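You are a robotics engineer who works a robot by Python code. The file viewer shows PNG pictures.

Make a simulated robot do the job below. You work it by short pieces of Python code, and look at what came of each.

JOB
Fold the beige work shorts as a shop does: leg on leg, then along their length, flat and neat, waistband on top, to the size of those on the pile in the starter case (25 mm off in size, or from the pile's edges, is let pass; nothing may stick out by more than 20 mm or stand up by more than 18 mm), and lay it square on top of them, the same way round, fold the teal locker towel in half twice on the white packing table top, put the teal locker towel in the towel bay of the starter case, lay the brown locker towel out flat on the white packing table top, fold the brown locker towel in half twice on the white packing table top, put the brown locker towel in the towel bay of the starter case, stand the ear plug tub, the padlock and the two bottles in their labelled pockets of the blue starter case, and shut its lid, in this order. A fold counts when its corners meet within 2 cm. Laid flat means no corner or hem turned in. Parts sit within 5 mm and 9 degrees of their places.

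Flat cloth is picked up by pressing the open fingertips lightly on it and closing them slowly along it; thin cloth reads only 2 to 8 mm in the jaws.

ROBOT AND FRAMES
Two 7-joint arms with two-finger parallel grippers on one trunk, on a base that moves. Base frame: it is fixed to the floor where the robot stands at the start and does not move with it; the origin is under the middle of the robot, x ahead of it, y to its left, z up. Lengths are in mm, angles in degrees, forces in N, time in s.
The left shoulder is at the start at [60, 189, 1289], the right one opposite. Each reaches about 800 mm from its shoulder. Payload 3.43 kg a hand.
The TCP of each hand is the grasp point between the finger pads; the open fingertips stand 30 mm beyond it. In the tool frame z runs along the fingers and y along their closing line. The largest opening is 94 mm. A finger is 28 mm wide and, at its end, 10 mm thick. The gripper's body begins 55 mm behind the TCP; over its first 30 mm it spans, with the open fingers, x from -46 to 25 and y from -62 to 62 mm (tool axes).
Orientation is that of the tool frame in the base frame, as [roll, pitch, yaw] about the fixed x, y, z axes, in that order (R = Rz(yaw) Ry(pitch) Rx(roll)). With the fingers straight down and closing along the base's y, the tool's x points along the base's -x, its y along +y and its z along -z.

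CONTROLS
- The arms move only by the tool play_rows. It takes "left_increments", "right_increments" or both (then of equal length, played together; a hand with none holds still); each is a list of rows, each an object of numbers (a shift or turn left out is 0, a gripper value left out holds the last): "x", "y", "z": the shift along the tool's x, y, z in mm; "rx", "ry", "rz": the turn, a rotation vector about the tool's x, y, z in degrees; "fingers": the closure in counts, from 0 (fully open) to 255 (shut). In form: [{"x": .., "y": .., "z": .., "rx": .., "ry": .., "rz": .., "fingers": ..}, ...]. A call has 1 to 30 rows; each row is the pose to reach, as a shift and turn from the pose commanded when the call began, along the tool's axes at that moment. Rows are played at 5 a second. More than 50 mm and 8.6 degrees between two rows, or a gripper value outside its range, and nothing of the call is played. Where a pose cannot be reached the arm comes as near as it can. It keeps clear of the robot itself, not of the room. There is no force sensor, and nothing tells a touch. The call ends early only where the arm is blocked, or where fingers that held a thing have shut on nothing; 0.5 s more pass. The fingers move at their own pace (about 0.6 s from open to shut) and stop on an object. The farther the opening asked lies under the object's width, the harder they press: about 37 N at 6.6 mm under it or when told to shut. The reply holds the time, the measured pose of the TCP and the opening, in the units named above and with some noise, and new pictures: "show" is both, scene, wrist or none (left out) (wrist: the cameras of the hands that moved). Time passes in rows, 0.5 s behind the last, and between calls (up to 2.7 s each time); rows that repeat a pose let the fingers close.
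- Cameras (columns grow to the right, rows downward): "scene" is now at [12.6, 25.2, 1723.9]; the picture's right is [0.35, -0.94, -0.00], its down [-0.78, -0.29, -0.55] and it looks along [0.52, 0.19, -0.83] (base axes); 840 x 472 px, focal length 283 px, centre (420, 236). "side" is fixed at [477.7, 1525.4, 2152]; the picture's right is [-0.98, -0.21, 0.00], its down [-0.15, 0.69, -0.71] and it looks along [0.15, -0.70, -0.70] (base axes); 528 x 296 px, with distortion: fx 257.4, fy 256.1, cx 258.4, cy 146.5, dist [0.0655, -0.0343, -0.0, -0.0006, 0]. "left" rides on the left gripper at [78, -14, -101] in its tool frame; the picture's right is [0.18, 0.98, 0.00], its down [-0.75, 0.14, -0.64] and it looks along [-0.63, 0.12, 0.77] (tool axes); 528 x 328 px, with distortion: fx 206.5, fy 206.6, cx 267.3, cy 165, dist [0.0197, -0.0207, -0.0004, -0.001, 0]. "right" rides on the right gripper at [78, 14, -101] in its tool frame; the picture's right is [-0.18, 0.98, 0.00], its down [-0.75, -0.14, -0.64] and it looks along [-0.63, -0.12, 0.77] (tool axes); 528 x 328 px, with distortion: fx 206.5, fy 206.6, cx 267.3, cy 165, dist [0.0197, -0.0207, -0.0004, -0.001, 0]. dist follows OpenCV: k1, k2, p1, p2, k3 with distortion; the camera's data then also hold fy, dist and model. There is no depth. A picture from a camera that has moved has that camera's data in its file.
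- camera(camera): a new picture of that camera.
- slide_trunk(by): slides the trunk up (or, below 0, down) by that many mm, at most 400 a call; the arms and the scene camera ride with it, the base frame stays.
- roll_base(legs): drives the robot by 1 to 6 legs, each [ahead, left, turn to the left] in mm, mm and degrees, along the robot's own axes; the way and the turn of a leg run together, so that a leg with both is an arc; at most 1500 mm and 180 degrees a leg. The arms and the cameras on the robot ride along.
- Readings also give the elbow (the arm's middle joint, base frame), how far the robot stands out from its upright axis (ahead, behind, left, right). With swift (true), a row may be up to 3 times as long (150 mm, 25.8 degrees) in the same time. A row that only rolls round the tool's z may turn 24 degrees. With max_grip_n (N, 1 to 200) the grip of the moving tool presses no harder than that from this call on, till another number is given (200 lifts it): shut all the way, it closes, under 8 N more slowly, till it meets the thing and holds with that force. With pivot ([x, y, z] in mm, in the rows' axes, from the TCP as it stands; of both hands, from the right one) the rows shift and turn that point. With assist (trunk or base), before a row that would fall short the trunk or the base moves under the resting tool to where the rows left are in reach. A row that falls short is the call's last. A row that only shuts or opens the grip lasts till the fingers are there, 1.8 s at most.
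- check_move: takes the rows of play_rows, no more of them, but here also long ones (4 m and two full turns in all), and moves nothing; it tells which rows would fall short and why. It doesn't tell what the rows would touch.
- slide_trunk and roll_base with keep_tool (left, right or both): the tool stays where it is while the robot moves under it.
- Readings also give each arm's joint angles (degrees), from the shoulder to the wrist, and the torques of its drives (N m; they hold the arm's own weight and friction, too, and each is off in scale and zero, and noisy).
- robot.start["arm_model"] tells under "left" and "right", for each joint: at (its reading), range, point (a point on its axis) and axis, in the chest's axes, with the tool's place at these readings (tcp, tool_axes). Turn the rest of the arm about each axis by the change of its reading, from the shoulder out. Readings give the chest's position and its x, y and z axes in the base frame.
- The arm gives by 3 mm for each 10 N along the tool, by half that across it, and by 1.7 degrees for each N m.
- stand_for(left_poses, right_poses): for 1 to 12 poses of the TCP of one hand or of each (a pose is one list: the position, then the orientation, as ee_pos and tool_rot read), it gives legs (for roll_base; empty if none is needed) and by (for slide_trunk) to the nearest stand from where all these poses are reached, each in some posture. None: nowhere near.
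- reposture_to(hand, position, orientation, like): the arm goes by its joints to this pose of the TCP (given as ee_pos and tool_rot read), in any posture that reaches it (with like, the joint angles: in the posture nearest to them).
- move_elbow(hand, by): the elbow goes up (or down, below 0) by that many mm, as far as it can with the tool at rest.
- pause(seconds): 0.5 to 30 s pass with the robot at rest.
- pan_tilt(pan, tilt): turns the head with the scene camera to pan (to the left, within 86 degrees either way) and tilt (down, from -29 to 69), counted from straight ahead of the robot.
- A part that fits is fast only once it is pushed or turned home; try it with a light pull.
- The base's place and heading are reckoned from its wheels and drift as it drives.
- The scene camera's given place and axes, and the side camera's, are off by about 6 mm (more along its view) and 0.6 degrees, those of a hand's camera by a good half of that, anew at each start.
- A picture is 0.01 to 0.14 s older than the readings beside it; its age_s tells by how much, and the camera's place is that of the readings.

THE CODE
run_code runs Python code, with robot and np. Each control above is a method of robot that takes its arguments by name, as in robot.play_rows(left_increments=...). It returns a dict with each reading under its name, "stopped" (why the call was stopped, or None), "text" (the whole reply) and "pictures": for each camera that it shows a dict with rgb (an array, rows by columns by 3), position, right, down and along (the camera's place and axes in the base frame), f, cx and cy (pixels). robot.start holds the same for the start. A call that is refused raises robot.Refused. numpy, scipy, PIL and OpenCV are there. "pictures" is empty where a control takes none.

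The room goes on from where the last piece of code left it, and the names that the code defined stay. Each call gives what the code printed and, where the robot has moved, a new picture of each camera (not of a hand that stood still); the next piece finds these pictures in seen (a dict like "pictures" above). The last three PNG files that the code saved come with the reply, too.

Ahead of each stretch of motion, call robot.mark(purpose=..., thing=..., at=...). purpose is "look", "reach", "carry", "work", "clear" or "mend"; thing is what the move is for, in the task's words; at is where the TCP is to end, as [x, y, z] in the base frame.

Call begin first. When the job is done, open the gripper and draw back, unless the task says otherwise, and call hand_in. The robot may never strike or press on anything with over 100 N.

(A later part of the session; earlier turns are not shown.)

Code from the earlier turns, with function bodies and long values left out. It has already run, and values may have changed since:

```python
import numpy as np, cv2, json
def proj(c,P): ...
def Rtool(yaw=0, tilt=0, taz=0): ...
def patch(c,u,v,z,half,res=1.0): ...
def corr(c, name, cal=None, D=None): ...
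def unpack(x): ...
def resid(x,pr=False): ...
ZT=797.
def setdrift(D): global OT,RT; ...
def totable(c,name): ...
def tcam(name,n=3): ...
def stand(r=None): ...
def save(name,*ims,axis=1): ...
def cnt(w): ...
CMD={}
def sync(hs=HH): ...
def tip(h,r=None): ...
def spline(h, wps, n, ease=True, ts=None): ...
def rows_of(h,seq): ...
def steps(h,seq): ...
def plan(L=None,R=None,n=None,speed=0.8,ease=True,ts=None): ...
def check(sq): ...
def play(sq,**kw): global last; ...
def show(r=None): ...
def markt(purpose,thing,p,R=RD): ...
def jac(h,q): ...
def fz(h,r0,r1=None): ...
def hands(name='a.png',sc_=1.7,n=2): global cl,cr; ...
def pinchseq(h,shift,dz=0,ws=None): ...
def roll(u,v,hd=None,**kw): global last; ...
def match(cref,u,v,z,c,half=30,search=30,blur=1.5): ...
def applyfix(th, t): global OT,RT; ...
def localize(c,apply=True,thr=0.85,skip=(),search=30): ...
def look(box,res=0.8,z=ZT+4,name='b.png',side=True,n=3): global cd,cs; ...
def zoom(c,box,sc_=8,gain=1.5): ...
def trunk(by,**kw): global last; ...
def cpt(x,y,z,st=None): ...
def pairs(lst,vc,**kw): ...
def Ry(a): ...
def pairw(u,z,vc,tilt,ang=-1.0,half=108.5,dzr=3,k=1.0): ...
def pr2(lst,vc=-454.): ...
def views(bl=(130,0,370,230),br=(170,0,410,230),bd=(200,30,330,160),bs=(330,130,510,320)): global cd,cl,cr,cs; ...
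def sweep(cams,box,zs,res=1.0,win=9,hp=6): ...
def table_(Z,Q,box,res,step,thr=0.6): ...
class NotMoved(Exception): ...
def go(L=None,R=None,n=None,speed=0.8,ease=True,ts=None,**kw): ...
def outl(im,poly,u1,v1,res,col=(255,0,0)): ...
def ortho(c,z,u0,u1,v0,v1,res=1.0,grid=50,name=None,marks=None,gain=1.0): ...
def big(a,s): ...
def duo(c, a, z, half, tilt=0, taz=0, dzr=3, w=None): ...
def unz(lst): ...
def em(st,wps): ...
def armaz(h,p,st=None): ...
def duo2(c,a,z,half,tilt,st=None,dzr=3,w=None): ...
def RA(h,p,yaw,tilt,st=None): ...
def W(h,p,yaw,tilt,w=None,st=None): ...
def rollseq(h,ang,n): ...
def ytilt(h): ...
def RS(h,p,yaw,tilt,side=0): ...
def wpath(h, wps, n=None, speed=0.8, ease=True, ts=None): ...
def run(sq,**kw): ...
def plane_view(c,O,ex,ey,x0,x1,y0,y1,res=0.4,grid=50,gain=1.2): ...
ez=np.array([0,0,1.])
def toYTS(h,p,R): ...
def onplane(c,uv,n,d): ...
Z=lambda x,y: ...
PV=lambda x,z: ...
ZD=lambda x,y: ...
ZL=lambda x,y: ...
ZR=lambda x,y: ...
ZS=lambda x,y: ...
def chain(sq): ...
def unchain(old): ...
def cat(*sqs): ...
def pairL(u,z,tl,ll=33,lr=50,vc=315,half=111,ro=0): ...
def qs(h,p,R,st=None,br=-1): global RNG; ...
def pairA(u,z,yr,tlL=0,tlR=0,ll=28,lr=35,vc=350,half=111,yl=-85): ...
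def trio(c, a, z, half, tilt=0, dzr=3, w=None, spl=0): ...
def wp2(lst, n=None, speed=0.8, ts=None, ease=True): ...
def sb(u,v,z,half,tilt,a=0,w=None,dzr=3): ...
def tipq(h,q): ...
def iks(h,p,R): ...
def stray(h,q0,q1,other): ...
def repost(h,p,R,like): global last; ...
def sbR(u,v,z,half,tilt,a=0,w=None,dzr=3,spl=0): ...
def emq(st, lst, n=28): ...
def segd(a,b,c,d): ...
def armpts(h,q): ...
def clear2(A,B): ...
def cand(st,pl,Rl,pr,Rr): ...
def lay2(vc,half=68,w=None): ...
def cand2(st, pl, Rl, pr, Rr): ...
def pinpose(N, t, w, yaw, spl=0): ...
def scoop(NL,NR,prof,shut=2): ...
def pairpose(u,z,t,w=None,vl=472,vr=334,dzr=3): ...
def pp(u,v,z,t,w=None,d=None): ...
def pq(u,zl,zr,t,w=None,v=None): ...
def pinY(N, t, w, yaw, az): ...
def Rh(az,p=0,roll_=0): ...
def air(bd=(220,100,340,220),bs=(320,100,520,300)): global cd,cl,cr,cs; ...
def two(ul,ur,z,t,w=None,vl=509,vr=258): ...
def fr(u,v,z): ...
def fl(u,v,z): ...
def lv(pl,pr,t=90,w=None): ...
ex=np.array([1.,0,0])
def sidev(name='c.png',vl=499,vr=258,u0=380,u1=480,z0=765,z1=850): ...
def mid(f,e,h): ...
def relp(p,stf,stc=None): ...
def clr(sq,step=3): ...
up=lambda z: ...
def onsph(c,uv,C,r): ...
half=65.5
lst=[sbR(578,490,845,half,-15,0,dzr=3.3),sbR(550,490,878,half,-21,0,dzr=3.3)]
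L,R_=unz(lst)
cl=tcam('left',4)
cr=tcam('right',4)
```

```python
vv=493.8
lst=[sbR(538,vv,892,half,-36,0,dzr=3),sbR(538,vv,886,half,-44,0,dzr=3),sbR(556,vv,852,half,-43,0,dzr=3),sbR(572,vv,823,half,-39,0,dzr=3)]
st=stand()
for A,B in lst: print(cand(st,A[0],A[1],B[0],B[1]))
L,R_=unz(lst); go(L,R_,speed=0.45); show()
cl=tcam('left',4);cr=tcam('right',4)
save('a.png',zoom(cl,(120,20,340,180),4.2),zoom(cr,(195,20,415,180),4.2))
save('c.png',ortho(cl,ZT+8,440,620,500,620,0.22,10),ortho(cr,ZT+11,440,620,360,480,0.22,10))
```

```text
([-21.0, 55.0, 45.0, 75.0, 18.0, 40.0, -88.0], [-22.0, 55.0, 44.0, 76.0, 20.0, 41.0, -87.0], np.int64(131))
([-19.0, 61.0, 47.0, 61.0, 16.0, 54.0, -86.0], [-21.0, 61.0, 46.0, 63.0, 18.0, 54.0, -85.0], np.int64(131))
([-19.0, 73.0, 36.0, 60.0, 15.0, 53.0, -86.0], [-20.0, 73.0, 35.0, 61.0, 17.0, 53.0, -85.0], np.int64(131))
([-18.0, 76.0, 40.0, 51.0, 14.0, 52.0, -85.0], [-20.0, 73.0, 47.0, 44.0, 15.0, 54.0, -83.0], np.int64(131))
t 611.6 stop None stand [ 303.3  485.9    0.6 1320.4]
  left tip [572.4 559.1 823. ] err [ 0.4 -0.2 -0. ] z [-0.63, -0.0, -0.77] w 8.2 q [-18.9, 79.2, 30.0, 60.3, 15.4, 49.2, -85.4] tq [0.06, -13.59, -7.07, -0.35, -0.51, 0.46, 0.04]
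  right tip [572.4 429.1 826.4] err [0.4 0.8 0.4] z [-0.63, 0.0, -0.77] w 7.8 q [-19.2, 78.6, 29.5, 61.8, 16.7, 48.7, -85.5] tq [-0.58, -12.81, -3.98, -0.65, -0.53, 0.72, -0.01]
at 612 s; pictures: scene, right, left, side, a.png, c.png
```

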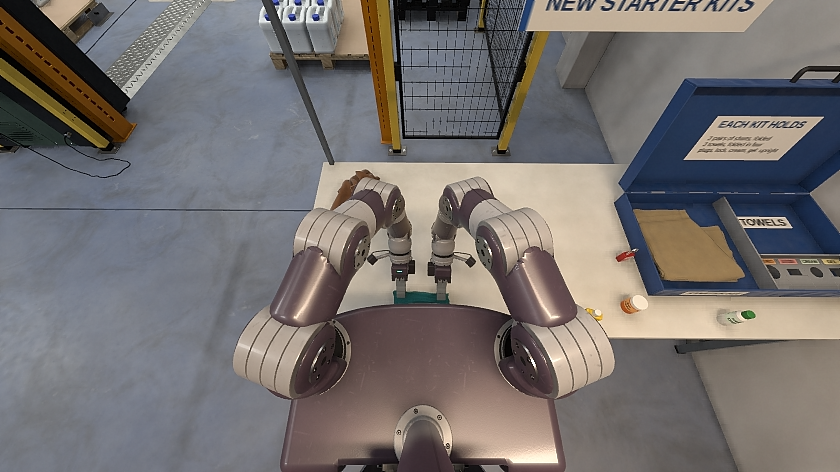

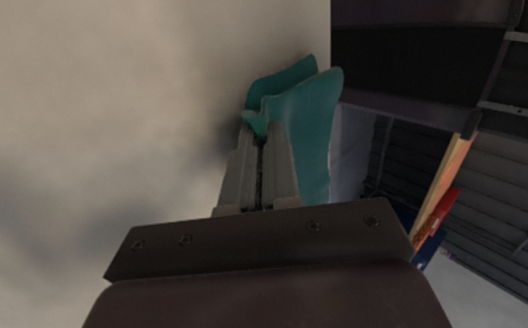

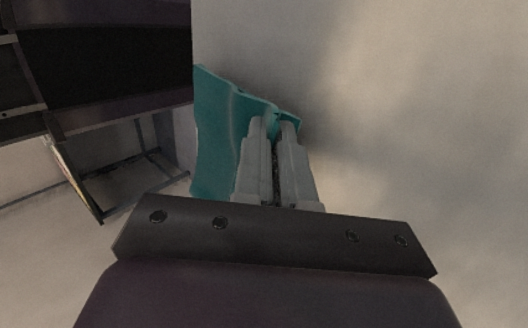

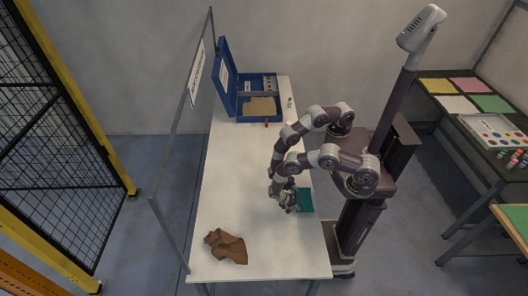

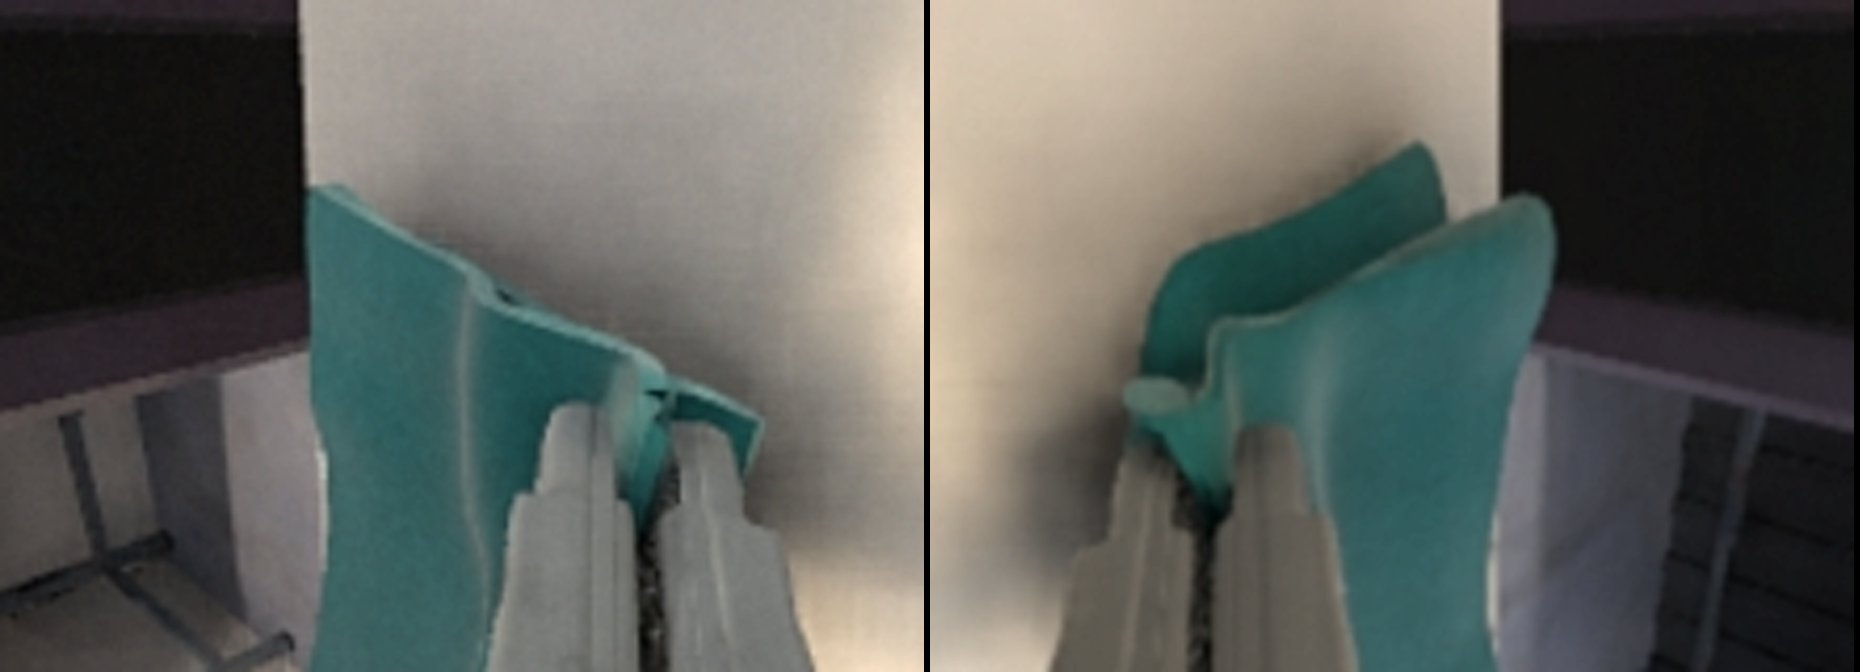

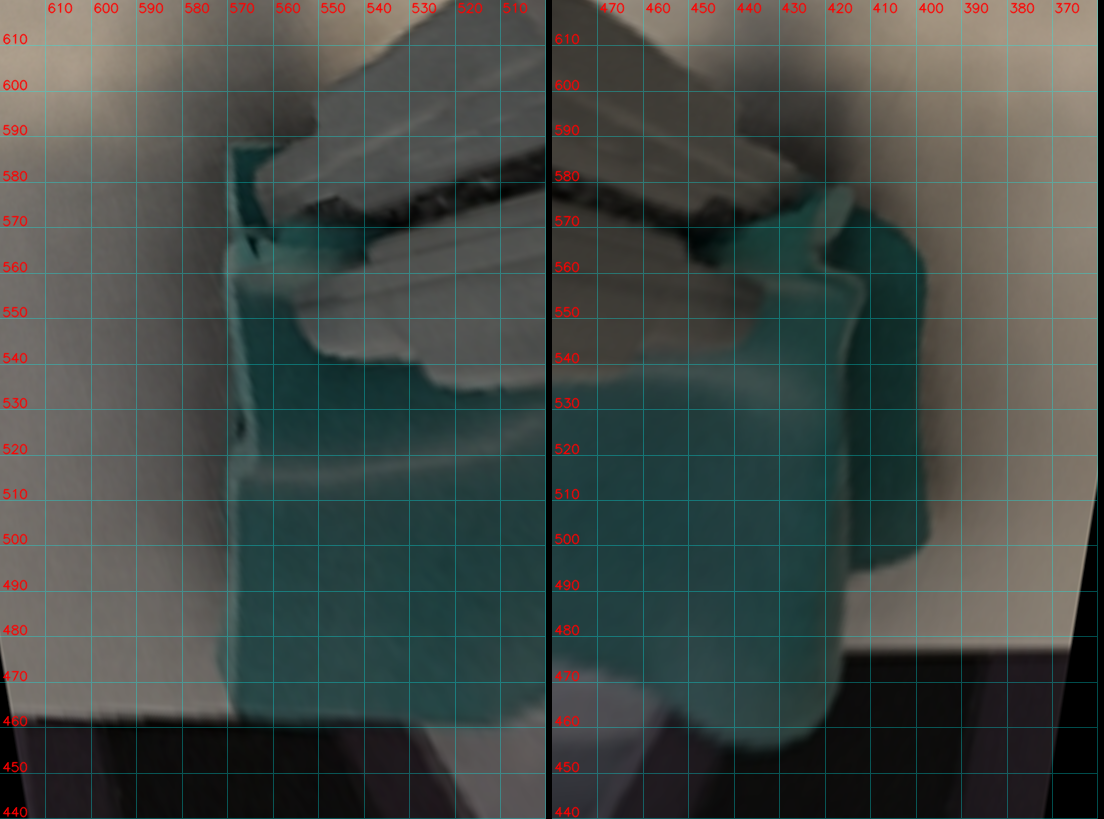

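```python
markt('mend','teal locker towel',[585,494,824])
lst=[sbR(562,vv,870,half,-39,0,dzr=3),sbR(565,vv,935,half,-37,0,dzr=3)]
L,R_=unz(lst); go(L,R_,speed=0.6)
roll(303.3-165,485.9,0.6); show()
cl=tcam('left',3);cr=tcam('right',3)
save('a.png',zoom(cl,(170,20,390,180),4.2),zoom(cr,(145,20,365,180),4.2))
print([onsph(cr,uv,tip('right')+[0,-15,0],105) for uv in [(180,90),(190,90),(200,90),(210,90)]])
look((340,620,370,620),0.4,side=False)
```

```text
t 615.4 stop None stand [ 137.7  489.7    0.4 1320.6]
  left tip [396.3 560.1 935. ] err [0. 0. 0.] z [-0.6, -0.01, -0.8] w 8.2 q [-19.5, 52.8, 36.4, 81.3, 16.3, 46.0, -86.0] tq [0.5, -11.9, -9.08, -0.39, -0.4, 0.71, 0.13]
  right tip [396.2 430.1 937.9] err [0. 0. 0.] z [-0.6, 0.0, -0.8] w 7.8 q [-19.9, 52.8, 35.4, 82.5, 17.3, 45.9, -85.6] tq [-0.44, -12.38, -5.04, -1.43, -0.46, 1.0, 0.04]
[array([419. , 409. , 835.6]), array([409.8, 412.8, 833.8]), array([400.1, 416.5, 833. ]), array([390.2, 420.2, 833.2])]
at 617 s; pictures: scene, right, left, side, a.png, b.png
```

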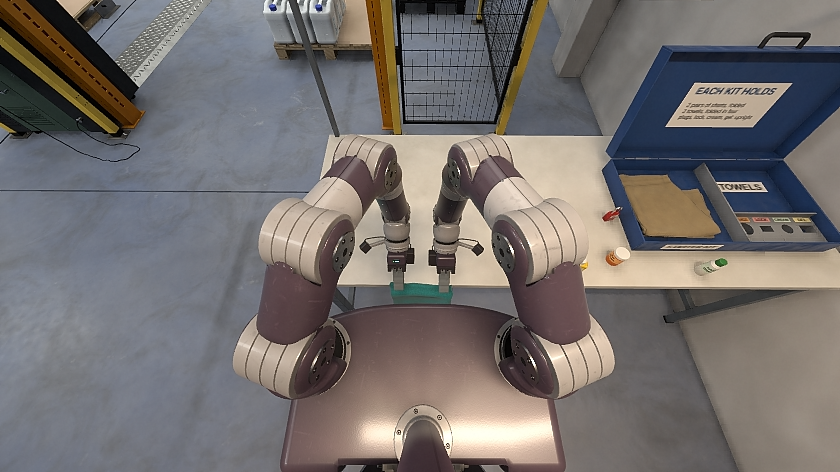

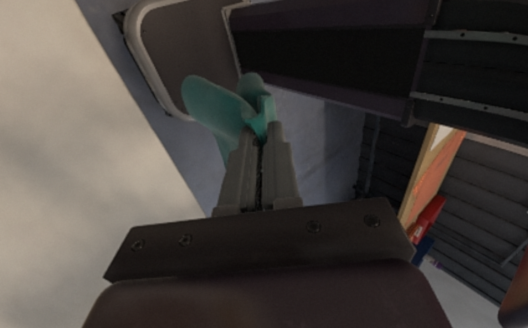

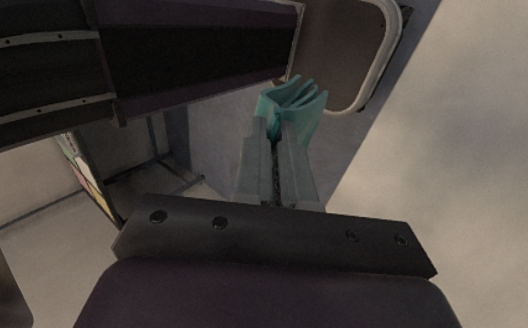

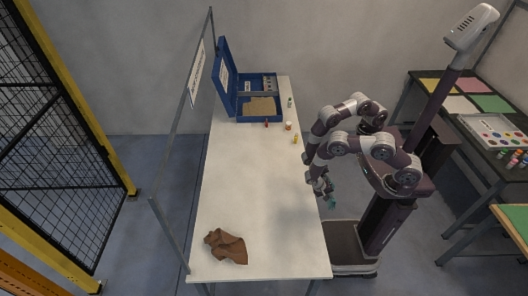

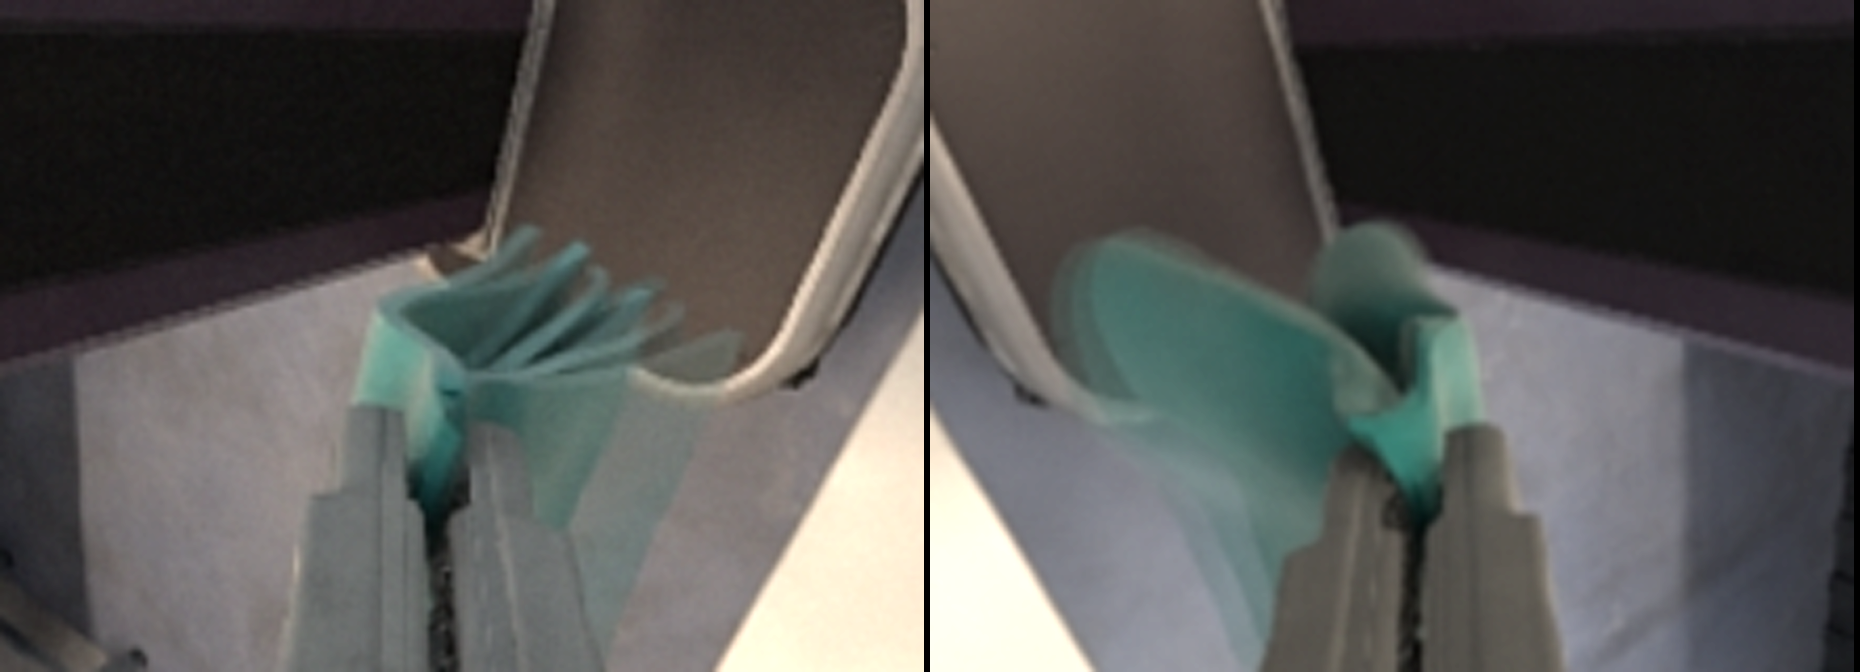

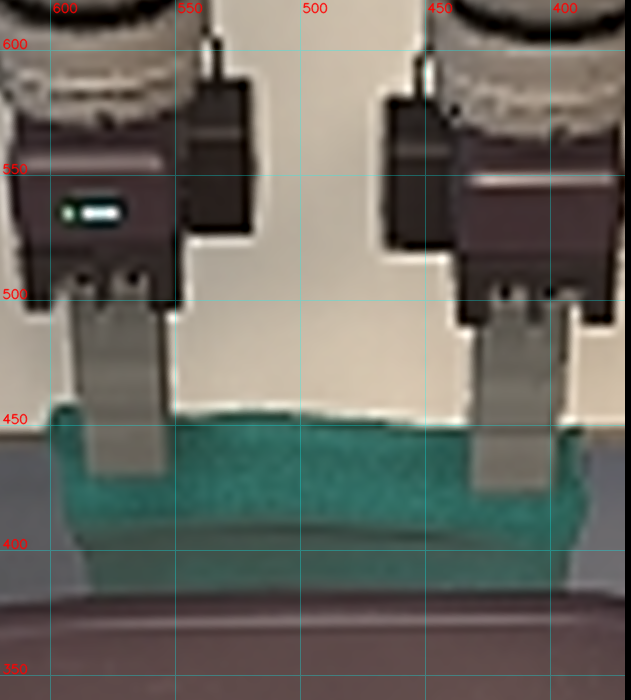

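```python
vv=495
lst=[sbR(398,vv,880,half,-37,0,dzr=3),sbR(404,vv,823,half,-36,0,dzr=3)]
L,R_=unz(lst); go(L,R_,speed=0.55)
st=stand(); roll(st[0]+190,st[1]+1,st[2]); show()
cl=tcam('left',4);cr=tcam('right',4)
save('a.png',zoom(cl,(120,20,340,180),4.2),zoom(cr,(195,20,415,180),4.2))
save('c.png',ortho(cl,ZT+8,440,620,500,620,0.22,10),ortho(cr,ZT+11,440,620,360,480,0.22,10))
```

```text
t 621.5 stop None stand [ 325.1  490.9    0.3 1320.4]
  left tip [597.4 562.3 822.6] err [0. 0. 0.] z [-0.59, -0.0, -0.81] w 8.2 q [-19.4, 75.8, 32.8, 62.7, 15.9, 44.2, -85.7] tq [0.0, -13.16, -6.95, 0.42, -0.42, 0.52, 0.01]
  right tip [597.1 432.  825.7] err [0. 0. 0.] z [-0.59, 0.01, -0.81] w 7.8 q [-19.7, 75.4, 32.4, 64.0, 17.4, 43.8, -86.1] tq [-0.18, -13.02, -4.38, -0.78, -0.37, 0.69, -0.03]
at 621 s; pictures: scene, right, left, side, a.png, c.png
```

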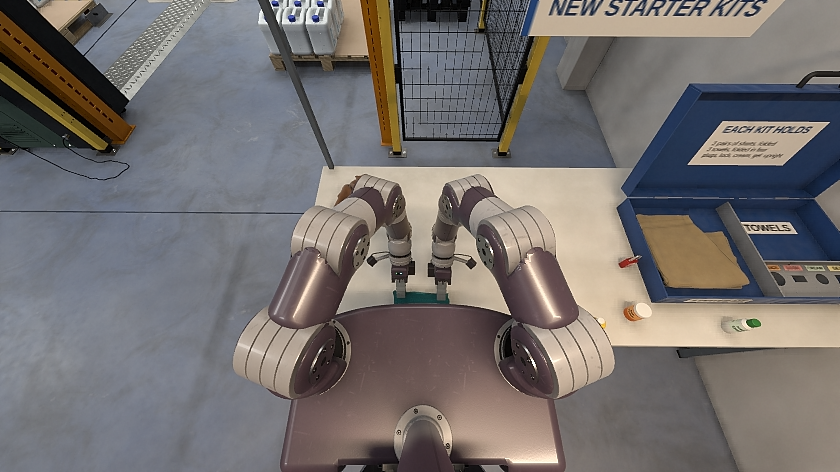

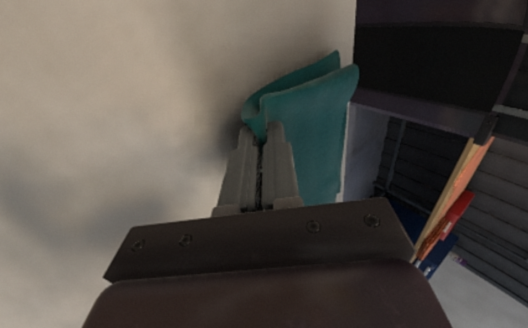

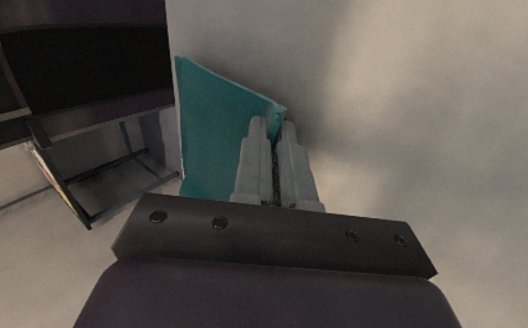

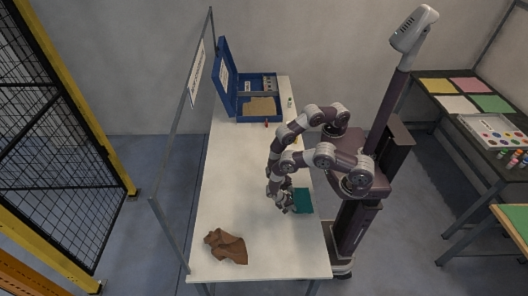

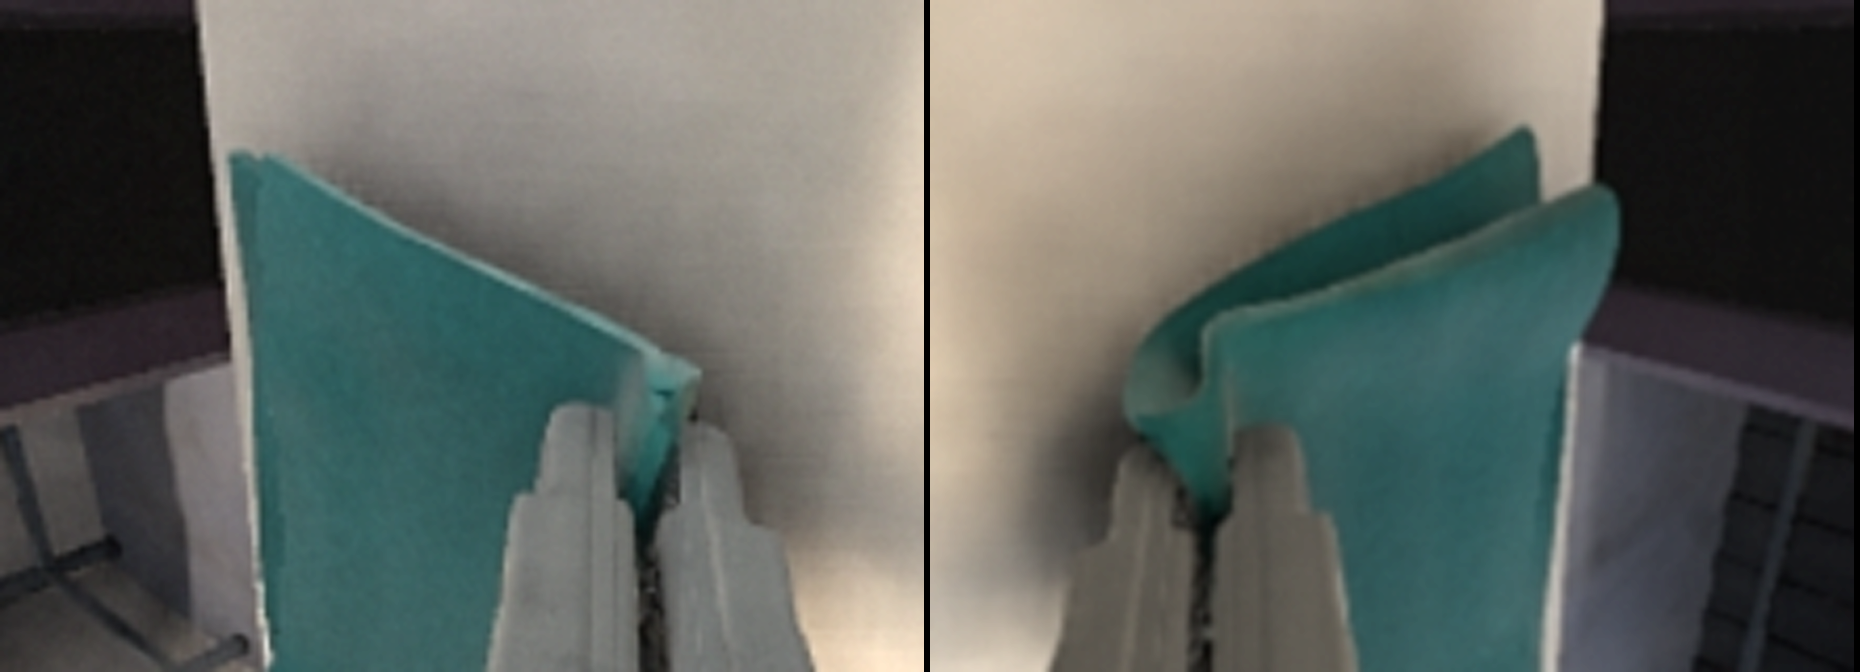

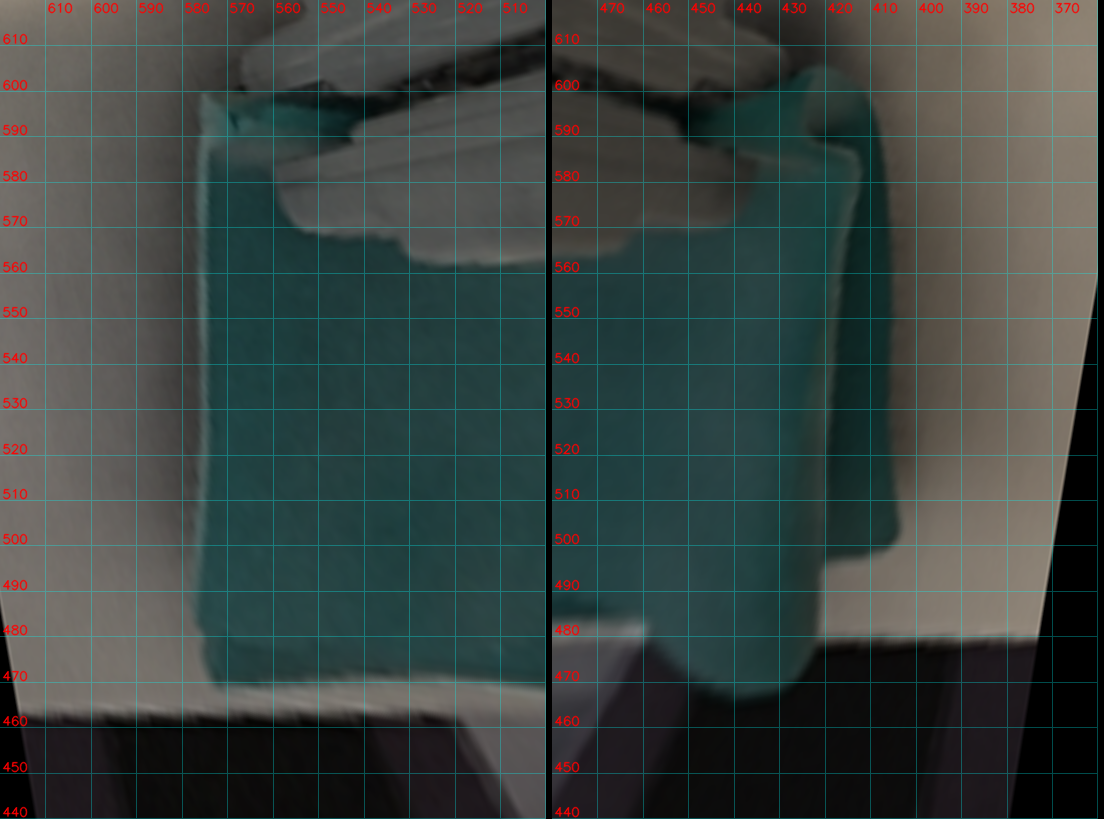

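```python
vv=497.1; markt('clear','teal locker towel',[630,vv,875])
lst=[sbR(597,vv,823,half,-36,0,16,dzr=3),sbR(597,vv,824,half,-36,0,26,dzr=3),sbR(599,vv,827,half,-36,0,34,dzr=3),sbR(607,vv,835,half,-36,0,38,dzr=3),sbR(619,vv,847,half+2,-34,0,44,dzr=3),sbR(630,vv,860,half+5,-29,0,50,dzr=3),sbR(640,vv,870,half+9,-23,0,53,dzr=3),sbR(646,vv,876,half+12,-17,0,53,dzr=3),sbR(648,vv,878,half+13,-13,0,53,dzr=3)]
L,R_=unz(lst); run({'left':L,'right':R_})
roll(205,491,0); cs=localize(tcam('scene',4),search=45,skip=('shNL',)); sync(); show()
cl=tcam('left',4);cr=tcam('right',4)
save('a.png',zoom(cl,(180,50,360,190),5),zoom(cr,(175,50,355,190),5))
save('c.png',ortho(cl,ZT+8,440,640,500,620,0.22,10),ortho(cr,ZT+11,440,640,360,480,0.22,10))
look((420,660,370,620),0.35,z=ZT+8,side=True,n=5)
```

```text
too few landmarks ['towR 0.97'] [[ 879.9 -914.2]] [[ 875. -916.]]
t 625.6 stop None stand [ 204.9  490.    -0.  1320.5]
  left tip [530.3 571.7 876.9] err [0. 0. 0.] z [-0.23, -0.0, -0.97] w 53.0 q [-19.2, 50.3, 44.1, 81.7, 15.2, 16.6, -86.2] tq [-1.31, -12.37, -8.13, 0.34, 0.11, 0.2, -0.05]
  right tip [529.9 415.4 879.8] err [0. 0. 0.] z [-0.23, 0.0, -0.97] w 53.0 q [-19.7, 50.4, 42.9, 82.9, 15.6, 16.6, -85.4] tq [-1.56, -12.84, -5.41, -1.18, -0.05, 0.37, -0.03]
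at 626 s; pictures: scene, right, left, side, a.png, c.png, b.png
```

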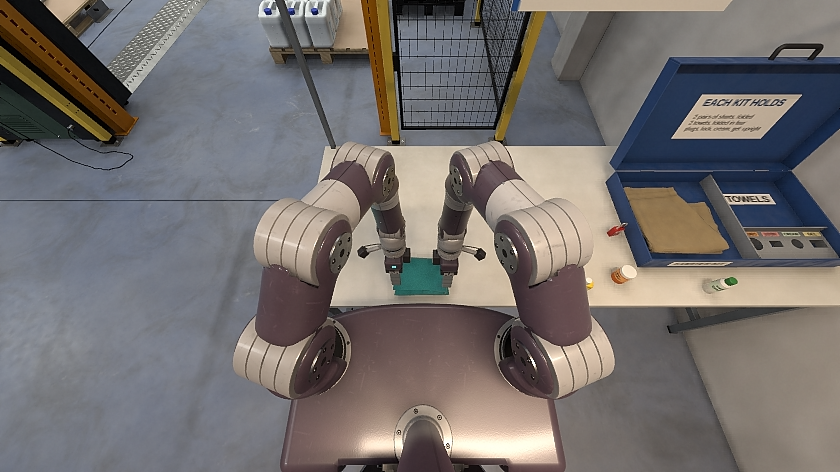

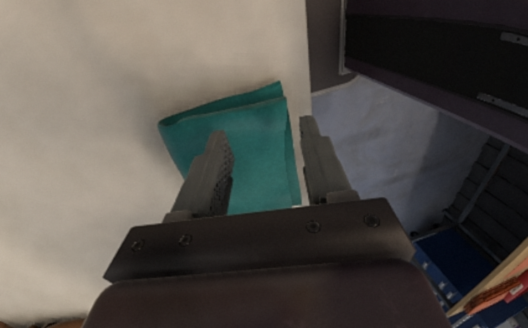

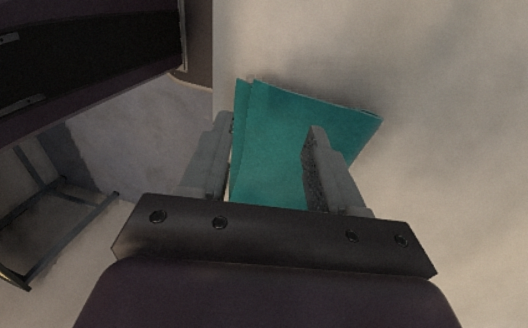

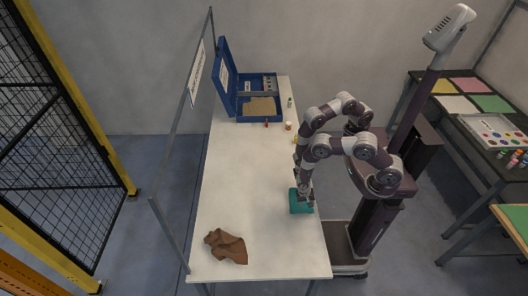

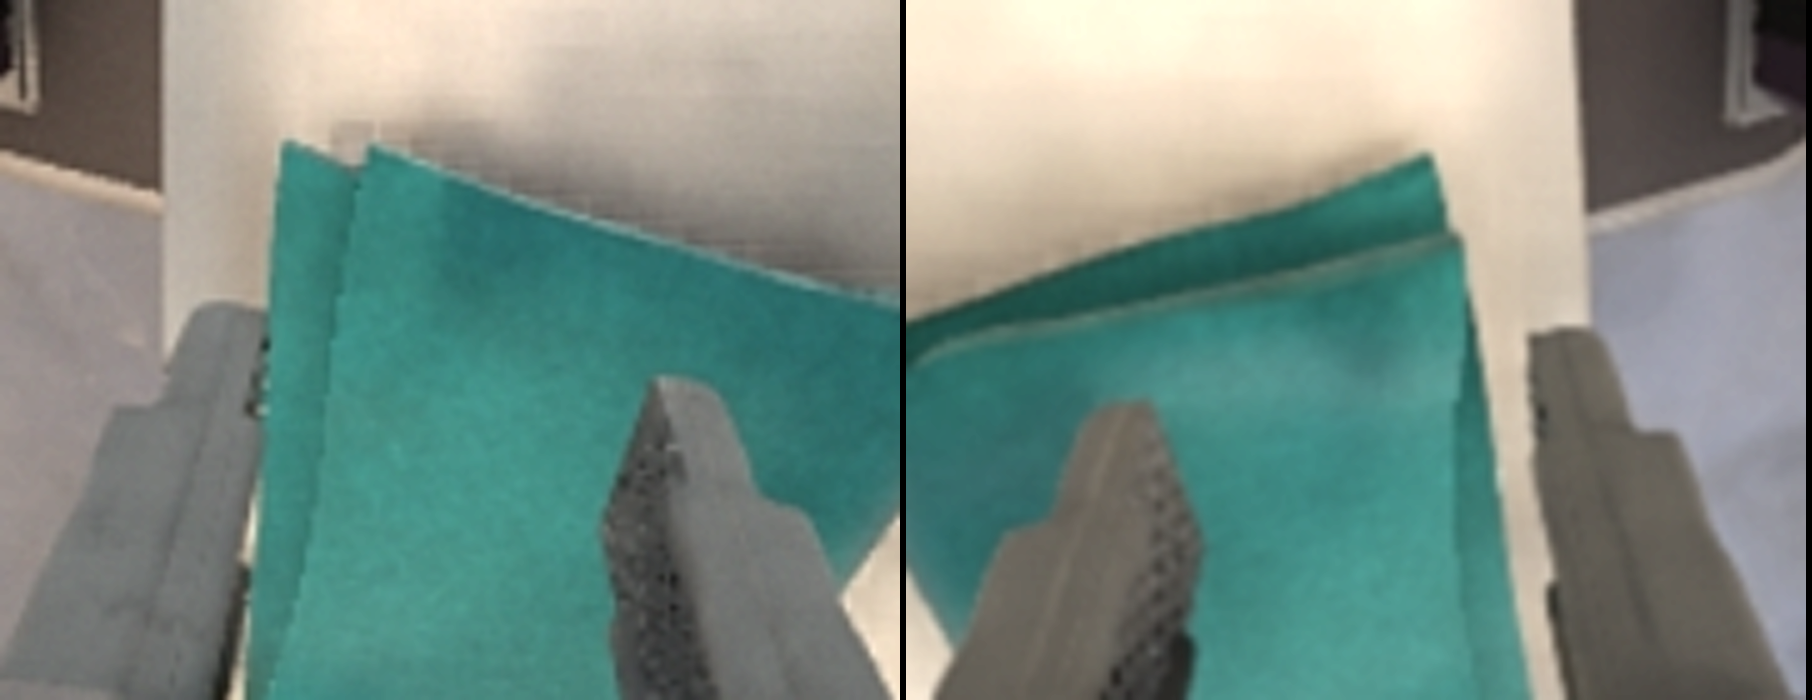

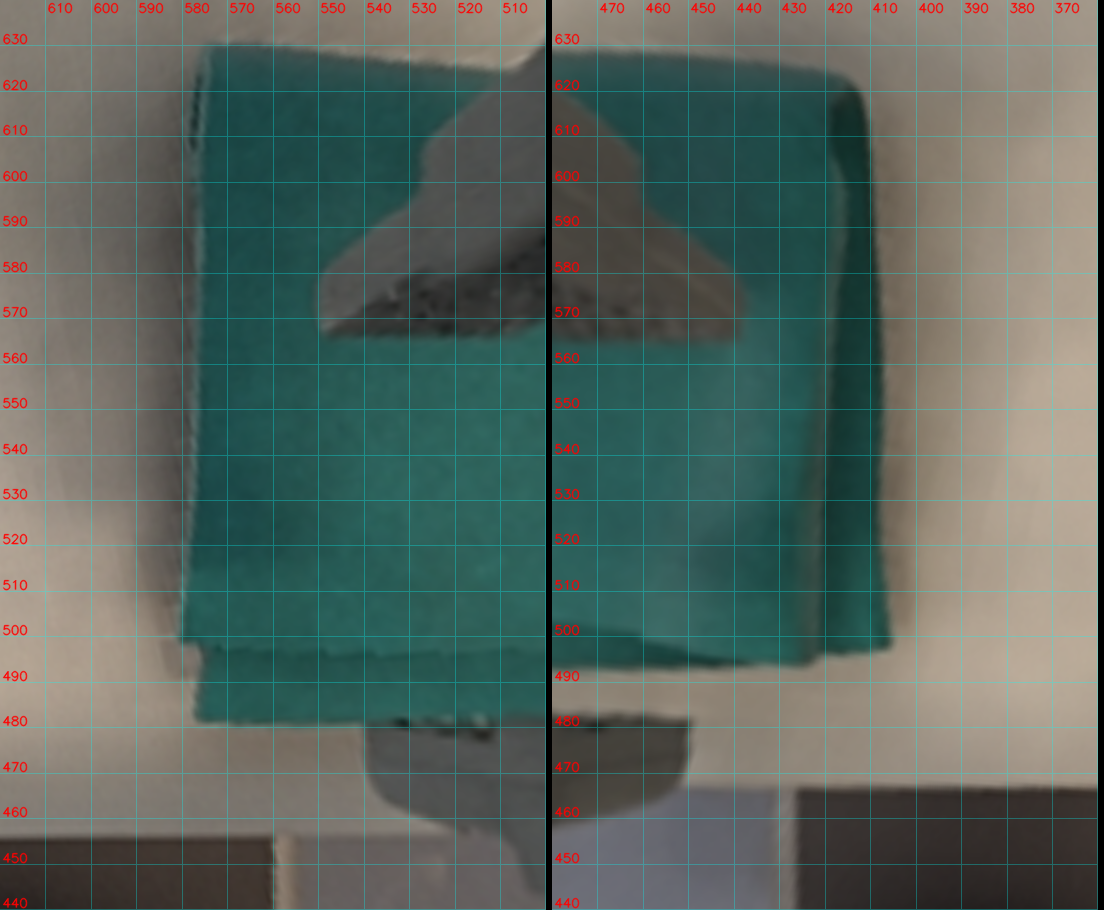

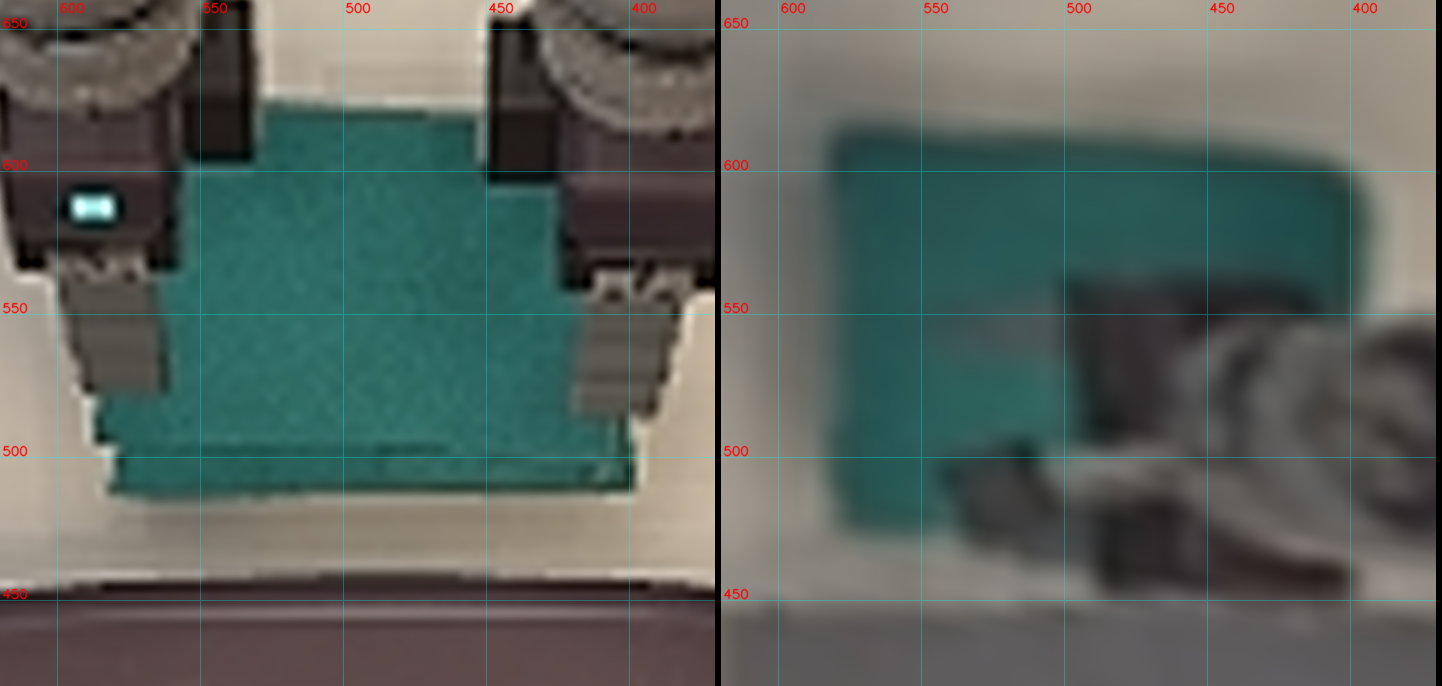

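```python
Rk=Rtool(-90,42,-90); markt('look','teal locker towel',[520,610,826],Rk)
print(qs('left',[520,610,826],Rk,br=1))
go([([525,592,860],Rtool(-90,22,-110),None),([520,612,826],Rk,None)],None,speed=0.8); show()
cl=tcam('left',6); print(cl['position'])
p=proj(cl,[490,575,808]); print(p)
x,y=int(p[0]),int(p[1])
save('a.png',zoom(cl,(max(0,x-40),max(0,y-45),x+170,y+50),8.5,1.3))
save('c.png',plane_view(cl,np.array([0,574,0.]),ex,ez,465,640,785,835,0.1,10,1.3))
```

```text
[[19, 55, 89, 26, 62, 46, -168], [19, 82, 23, 90, 87, 39, 159], [19, 105, -24, 115, 90, 39, 155]]
t 628.5 stop None stand [ 204.7  490.    -0.  1320.5]
  left tip [517.5 612.8 827.3] err [-2.5  0.8  1.3] z [0.0, -0.67, -0.74] w 53.0 q [19.4, 54.6, 85.4, 34.7, 65.5, 44.0, -173.1] tq [-0.79, -9.42, -5.23, -0.36, 0.1, 0.7, 0.15]
  right tip [526.6 416.4 881.3] err [-3.3  1.1  1.5] z [-0.22, 0.0, -0.97] w 53.0 q [-19.8, 50.3, 42.9, 83.0, 15.6, 16.6, -85.4] tq [-0.61, -12.5, -5.39, -1.46, -0.06, 0.39, 0.07]
[502.1 758.2 873.9]
[233.3 117. ]
at 629 s; pictures: scene, right, left, side, a.png, c.png
```

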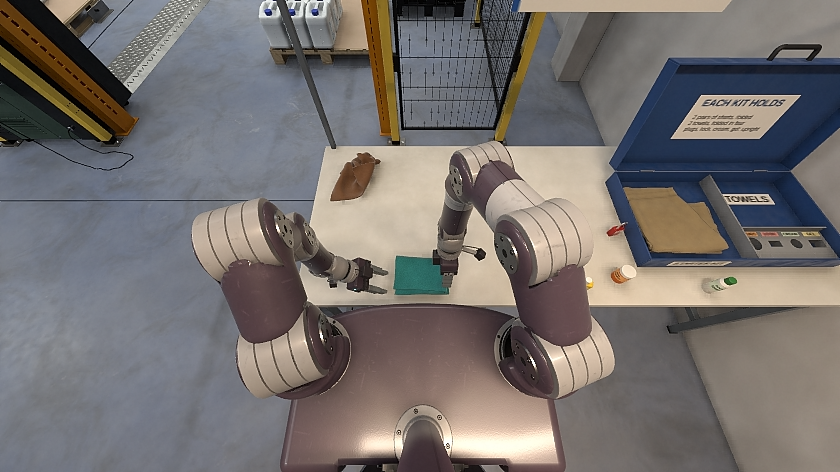

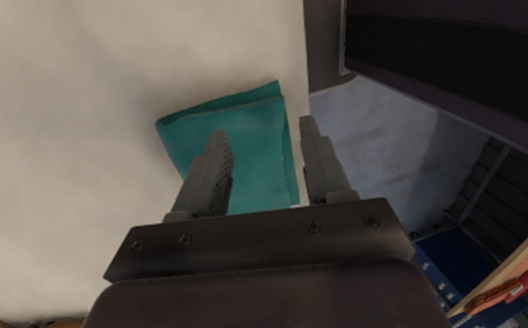

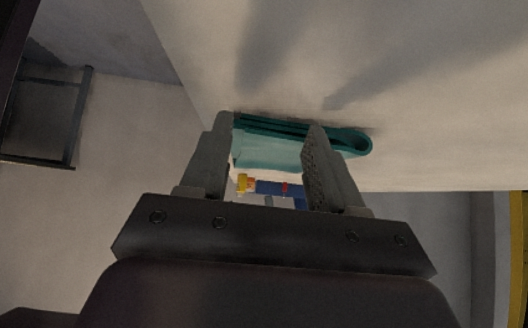

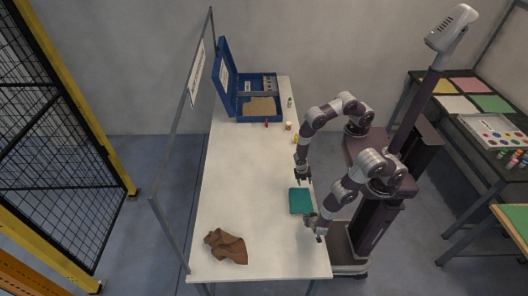

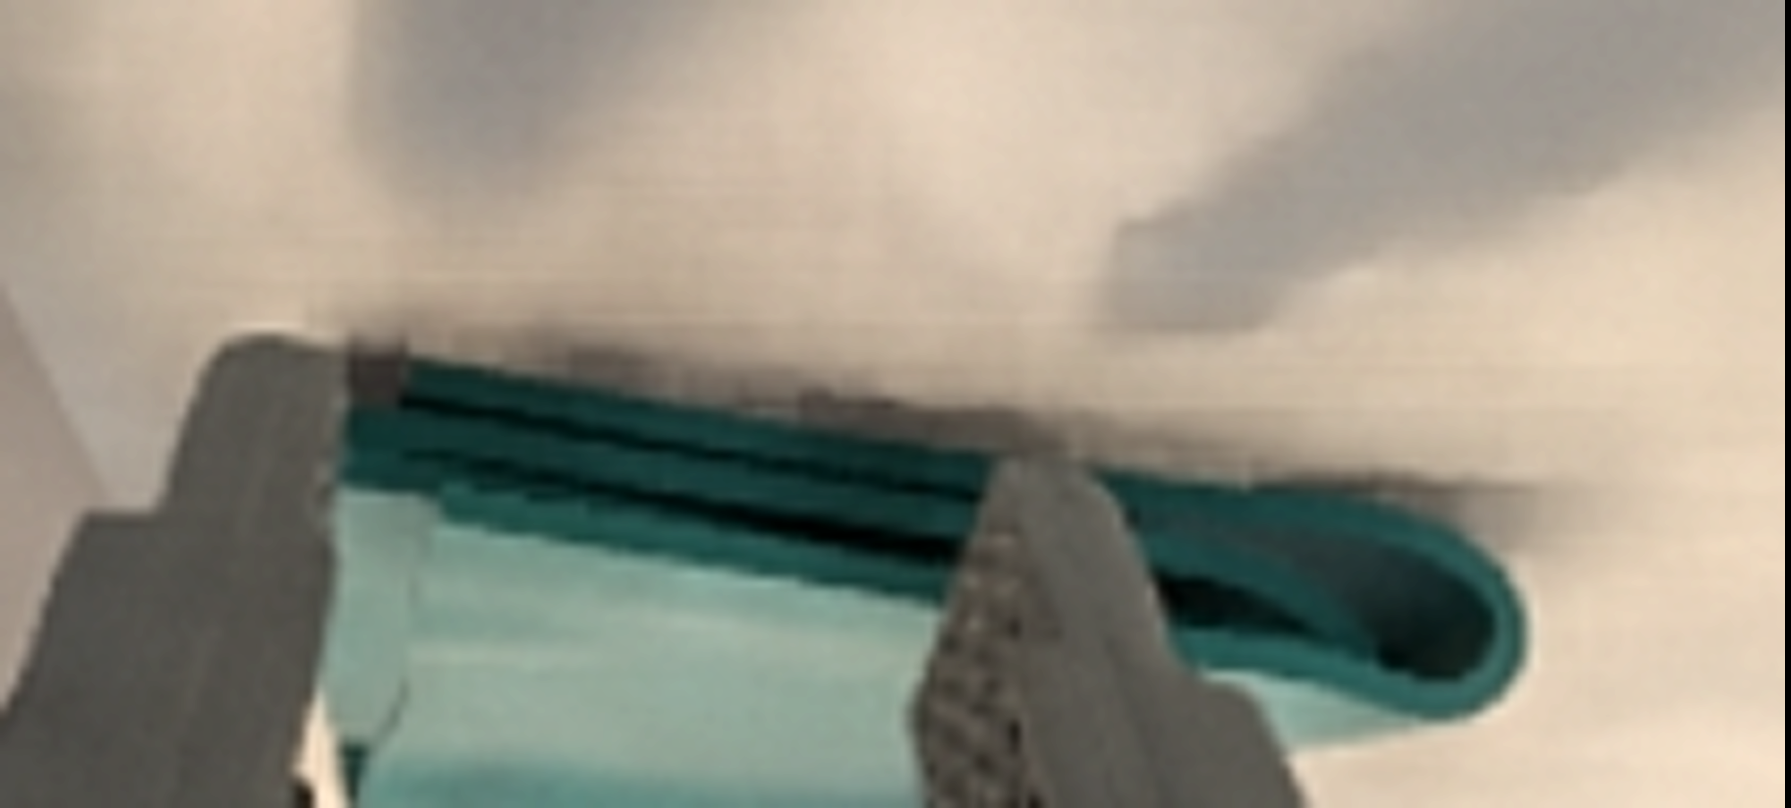

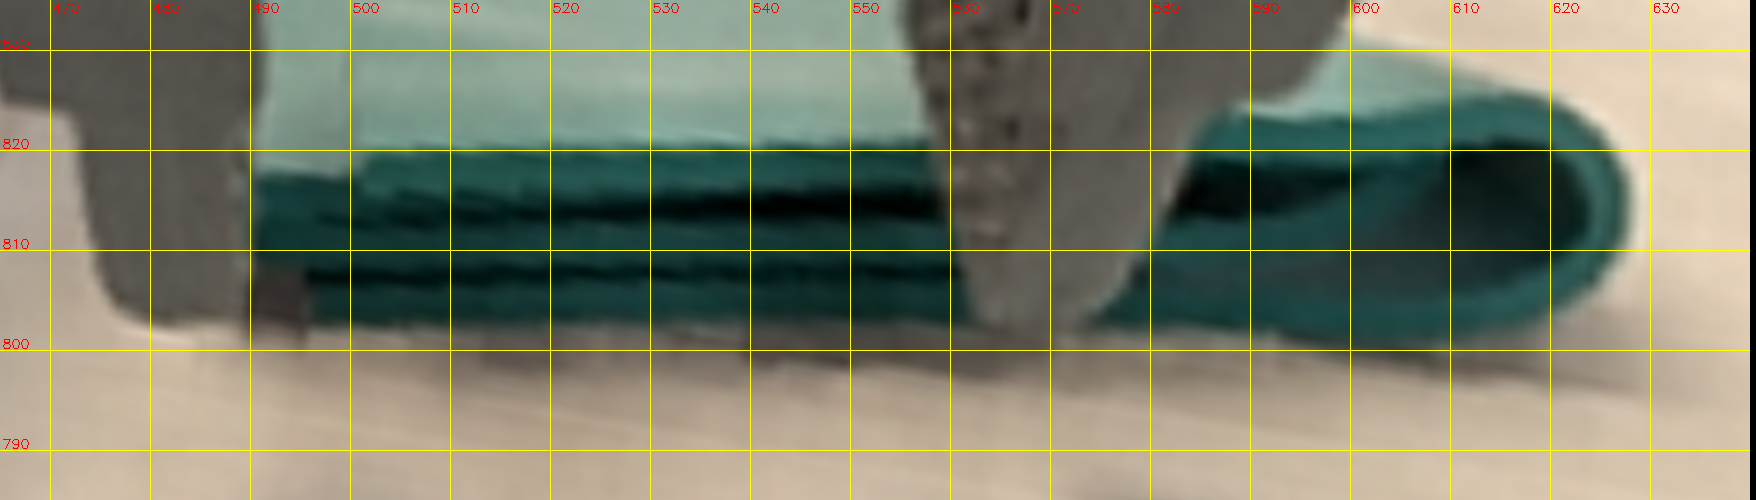

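```python
run({'left':[(CMD['left'][0],CMD['left'][1],78)]})
cl=tcam('left',6)
save('c.png',plane_view(cl,np.array([0,574,0.]),ex,ez,465,640,785,835,0.1,10,1.5))
for bu in (10,-20):
    st=(bu,500,0,1320)
    print(bu,cand(st,[510,558,811],Rtool(-90),[510,432,814],Rtool(90)),cand(st,[440,558,811],Rtool(-90),[440,432,814],Rtool(90)))
    for t in (60,70): print(t,cand(st,[425,560,812],Ry(-t)@Rtool(-90),[430,380,870],Rtool(90)))
```

```text
10 ([-16.0, 79.0, 35.0, 33.0, -0.0, 32.0, -74.0], [-15.0, 79.0, 31.0, 41.0, 0.0, 30.0, -75.0], np.int64(126)) ([-19.0, 61.0, 66.0, 27.0, -0.0, 26.0, -71.0], [-18.0, 67.0, 41.0, 57.0, 0.0, 15.0, -72.0], np.int64(126))
60 ([-40.0, 76.0, 77.0, 33.0, 38.0, -65.0, -86.0], [-11.0, 55.0, 39.0, 76.0, 0.0, 10.0, -79.0], np.int64(248))
70 ([-43.0, 90.0, 60.0, 42.0, 41.0, -79.0, -82.0], [-11.0, 55.0, 39.0, 76.0, 0.0, 10.0, -79.0], np.int64(252))
-20 ([-15.0, 88.0, 28.0, 23.0, -0.0, 41.0, -75.0], [-14.0, 88.0, 20.0, 36.0, 0.0, 36.0, -76.0], np.int64(126)) ([-18.0, 70.0, 45.0, 41.0, -0.0, 24.0, -72.0], [-17.0, 70.0, 41.0, 47.0, 0.0, 22.0, -73.0], np.int64(126))
60 ([-35.0, 79.0, 66.0, 42.0, 33.0, -65.0, -86.0], [-10.0, 55.0, 44.0, 63.0, 0.0, 18.0, -80.0], np.int64(247))
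70 ([-38.0, 90.0, 59.0, 38.0, 36.0, -76.0, -85.0], [-10.0, 55.0, 44.0, 63.0, 0.0, 18.0, -80.0], np.int64(262))
at 629 s; pictures: scene, left, side, c.png
```

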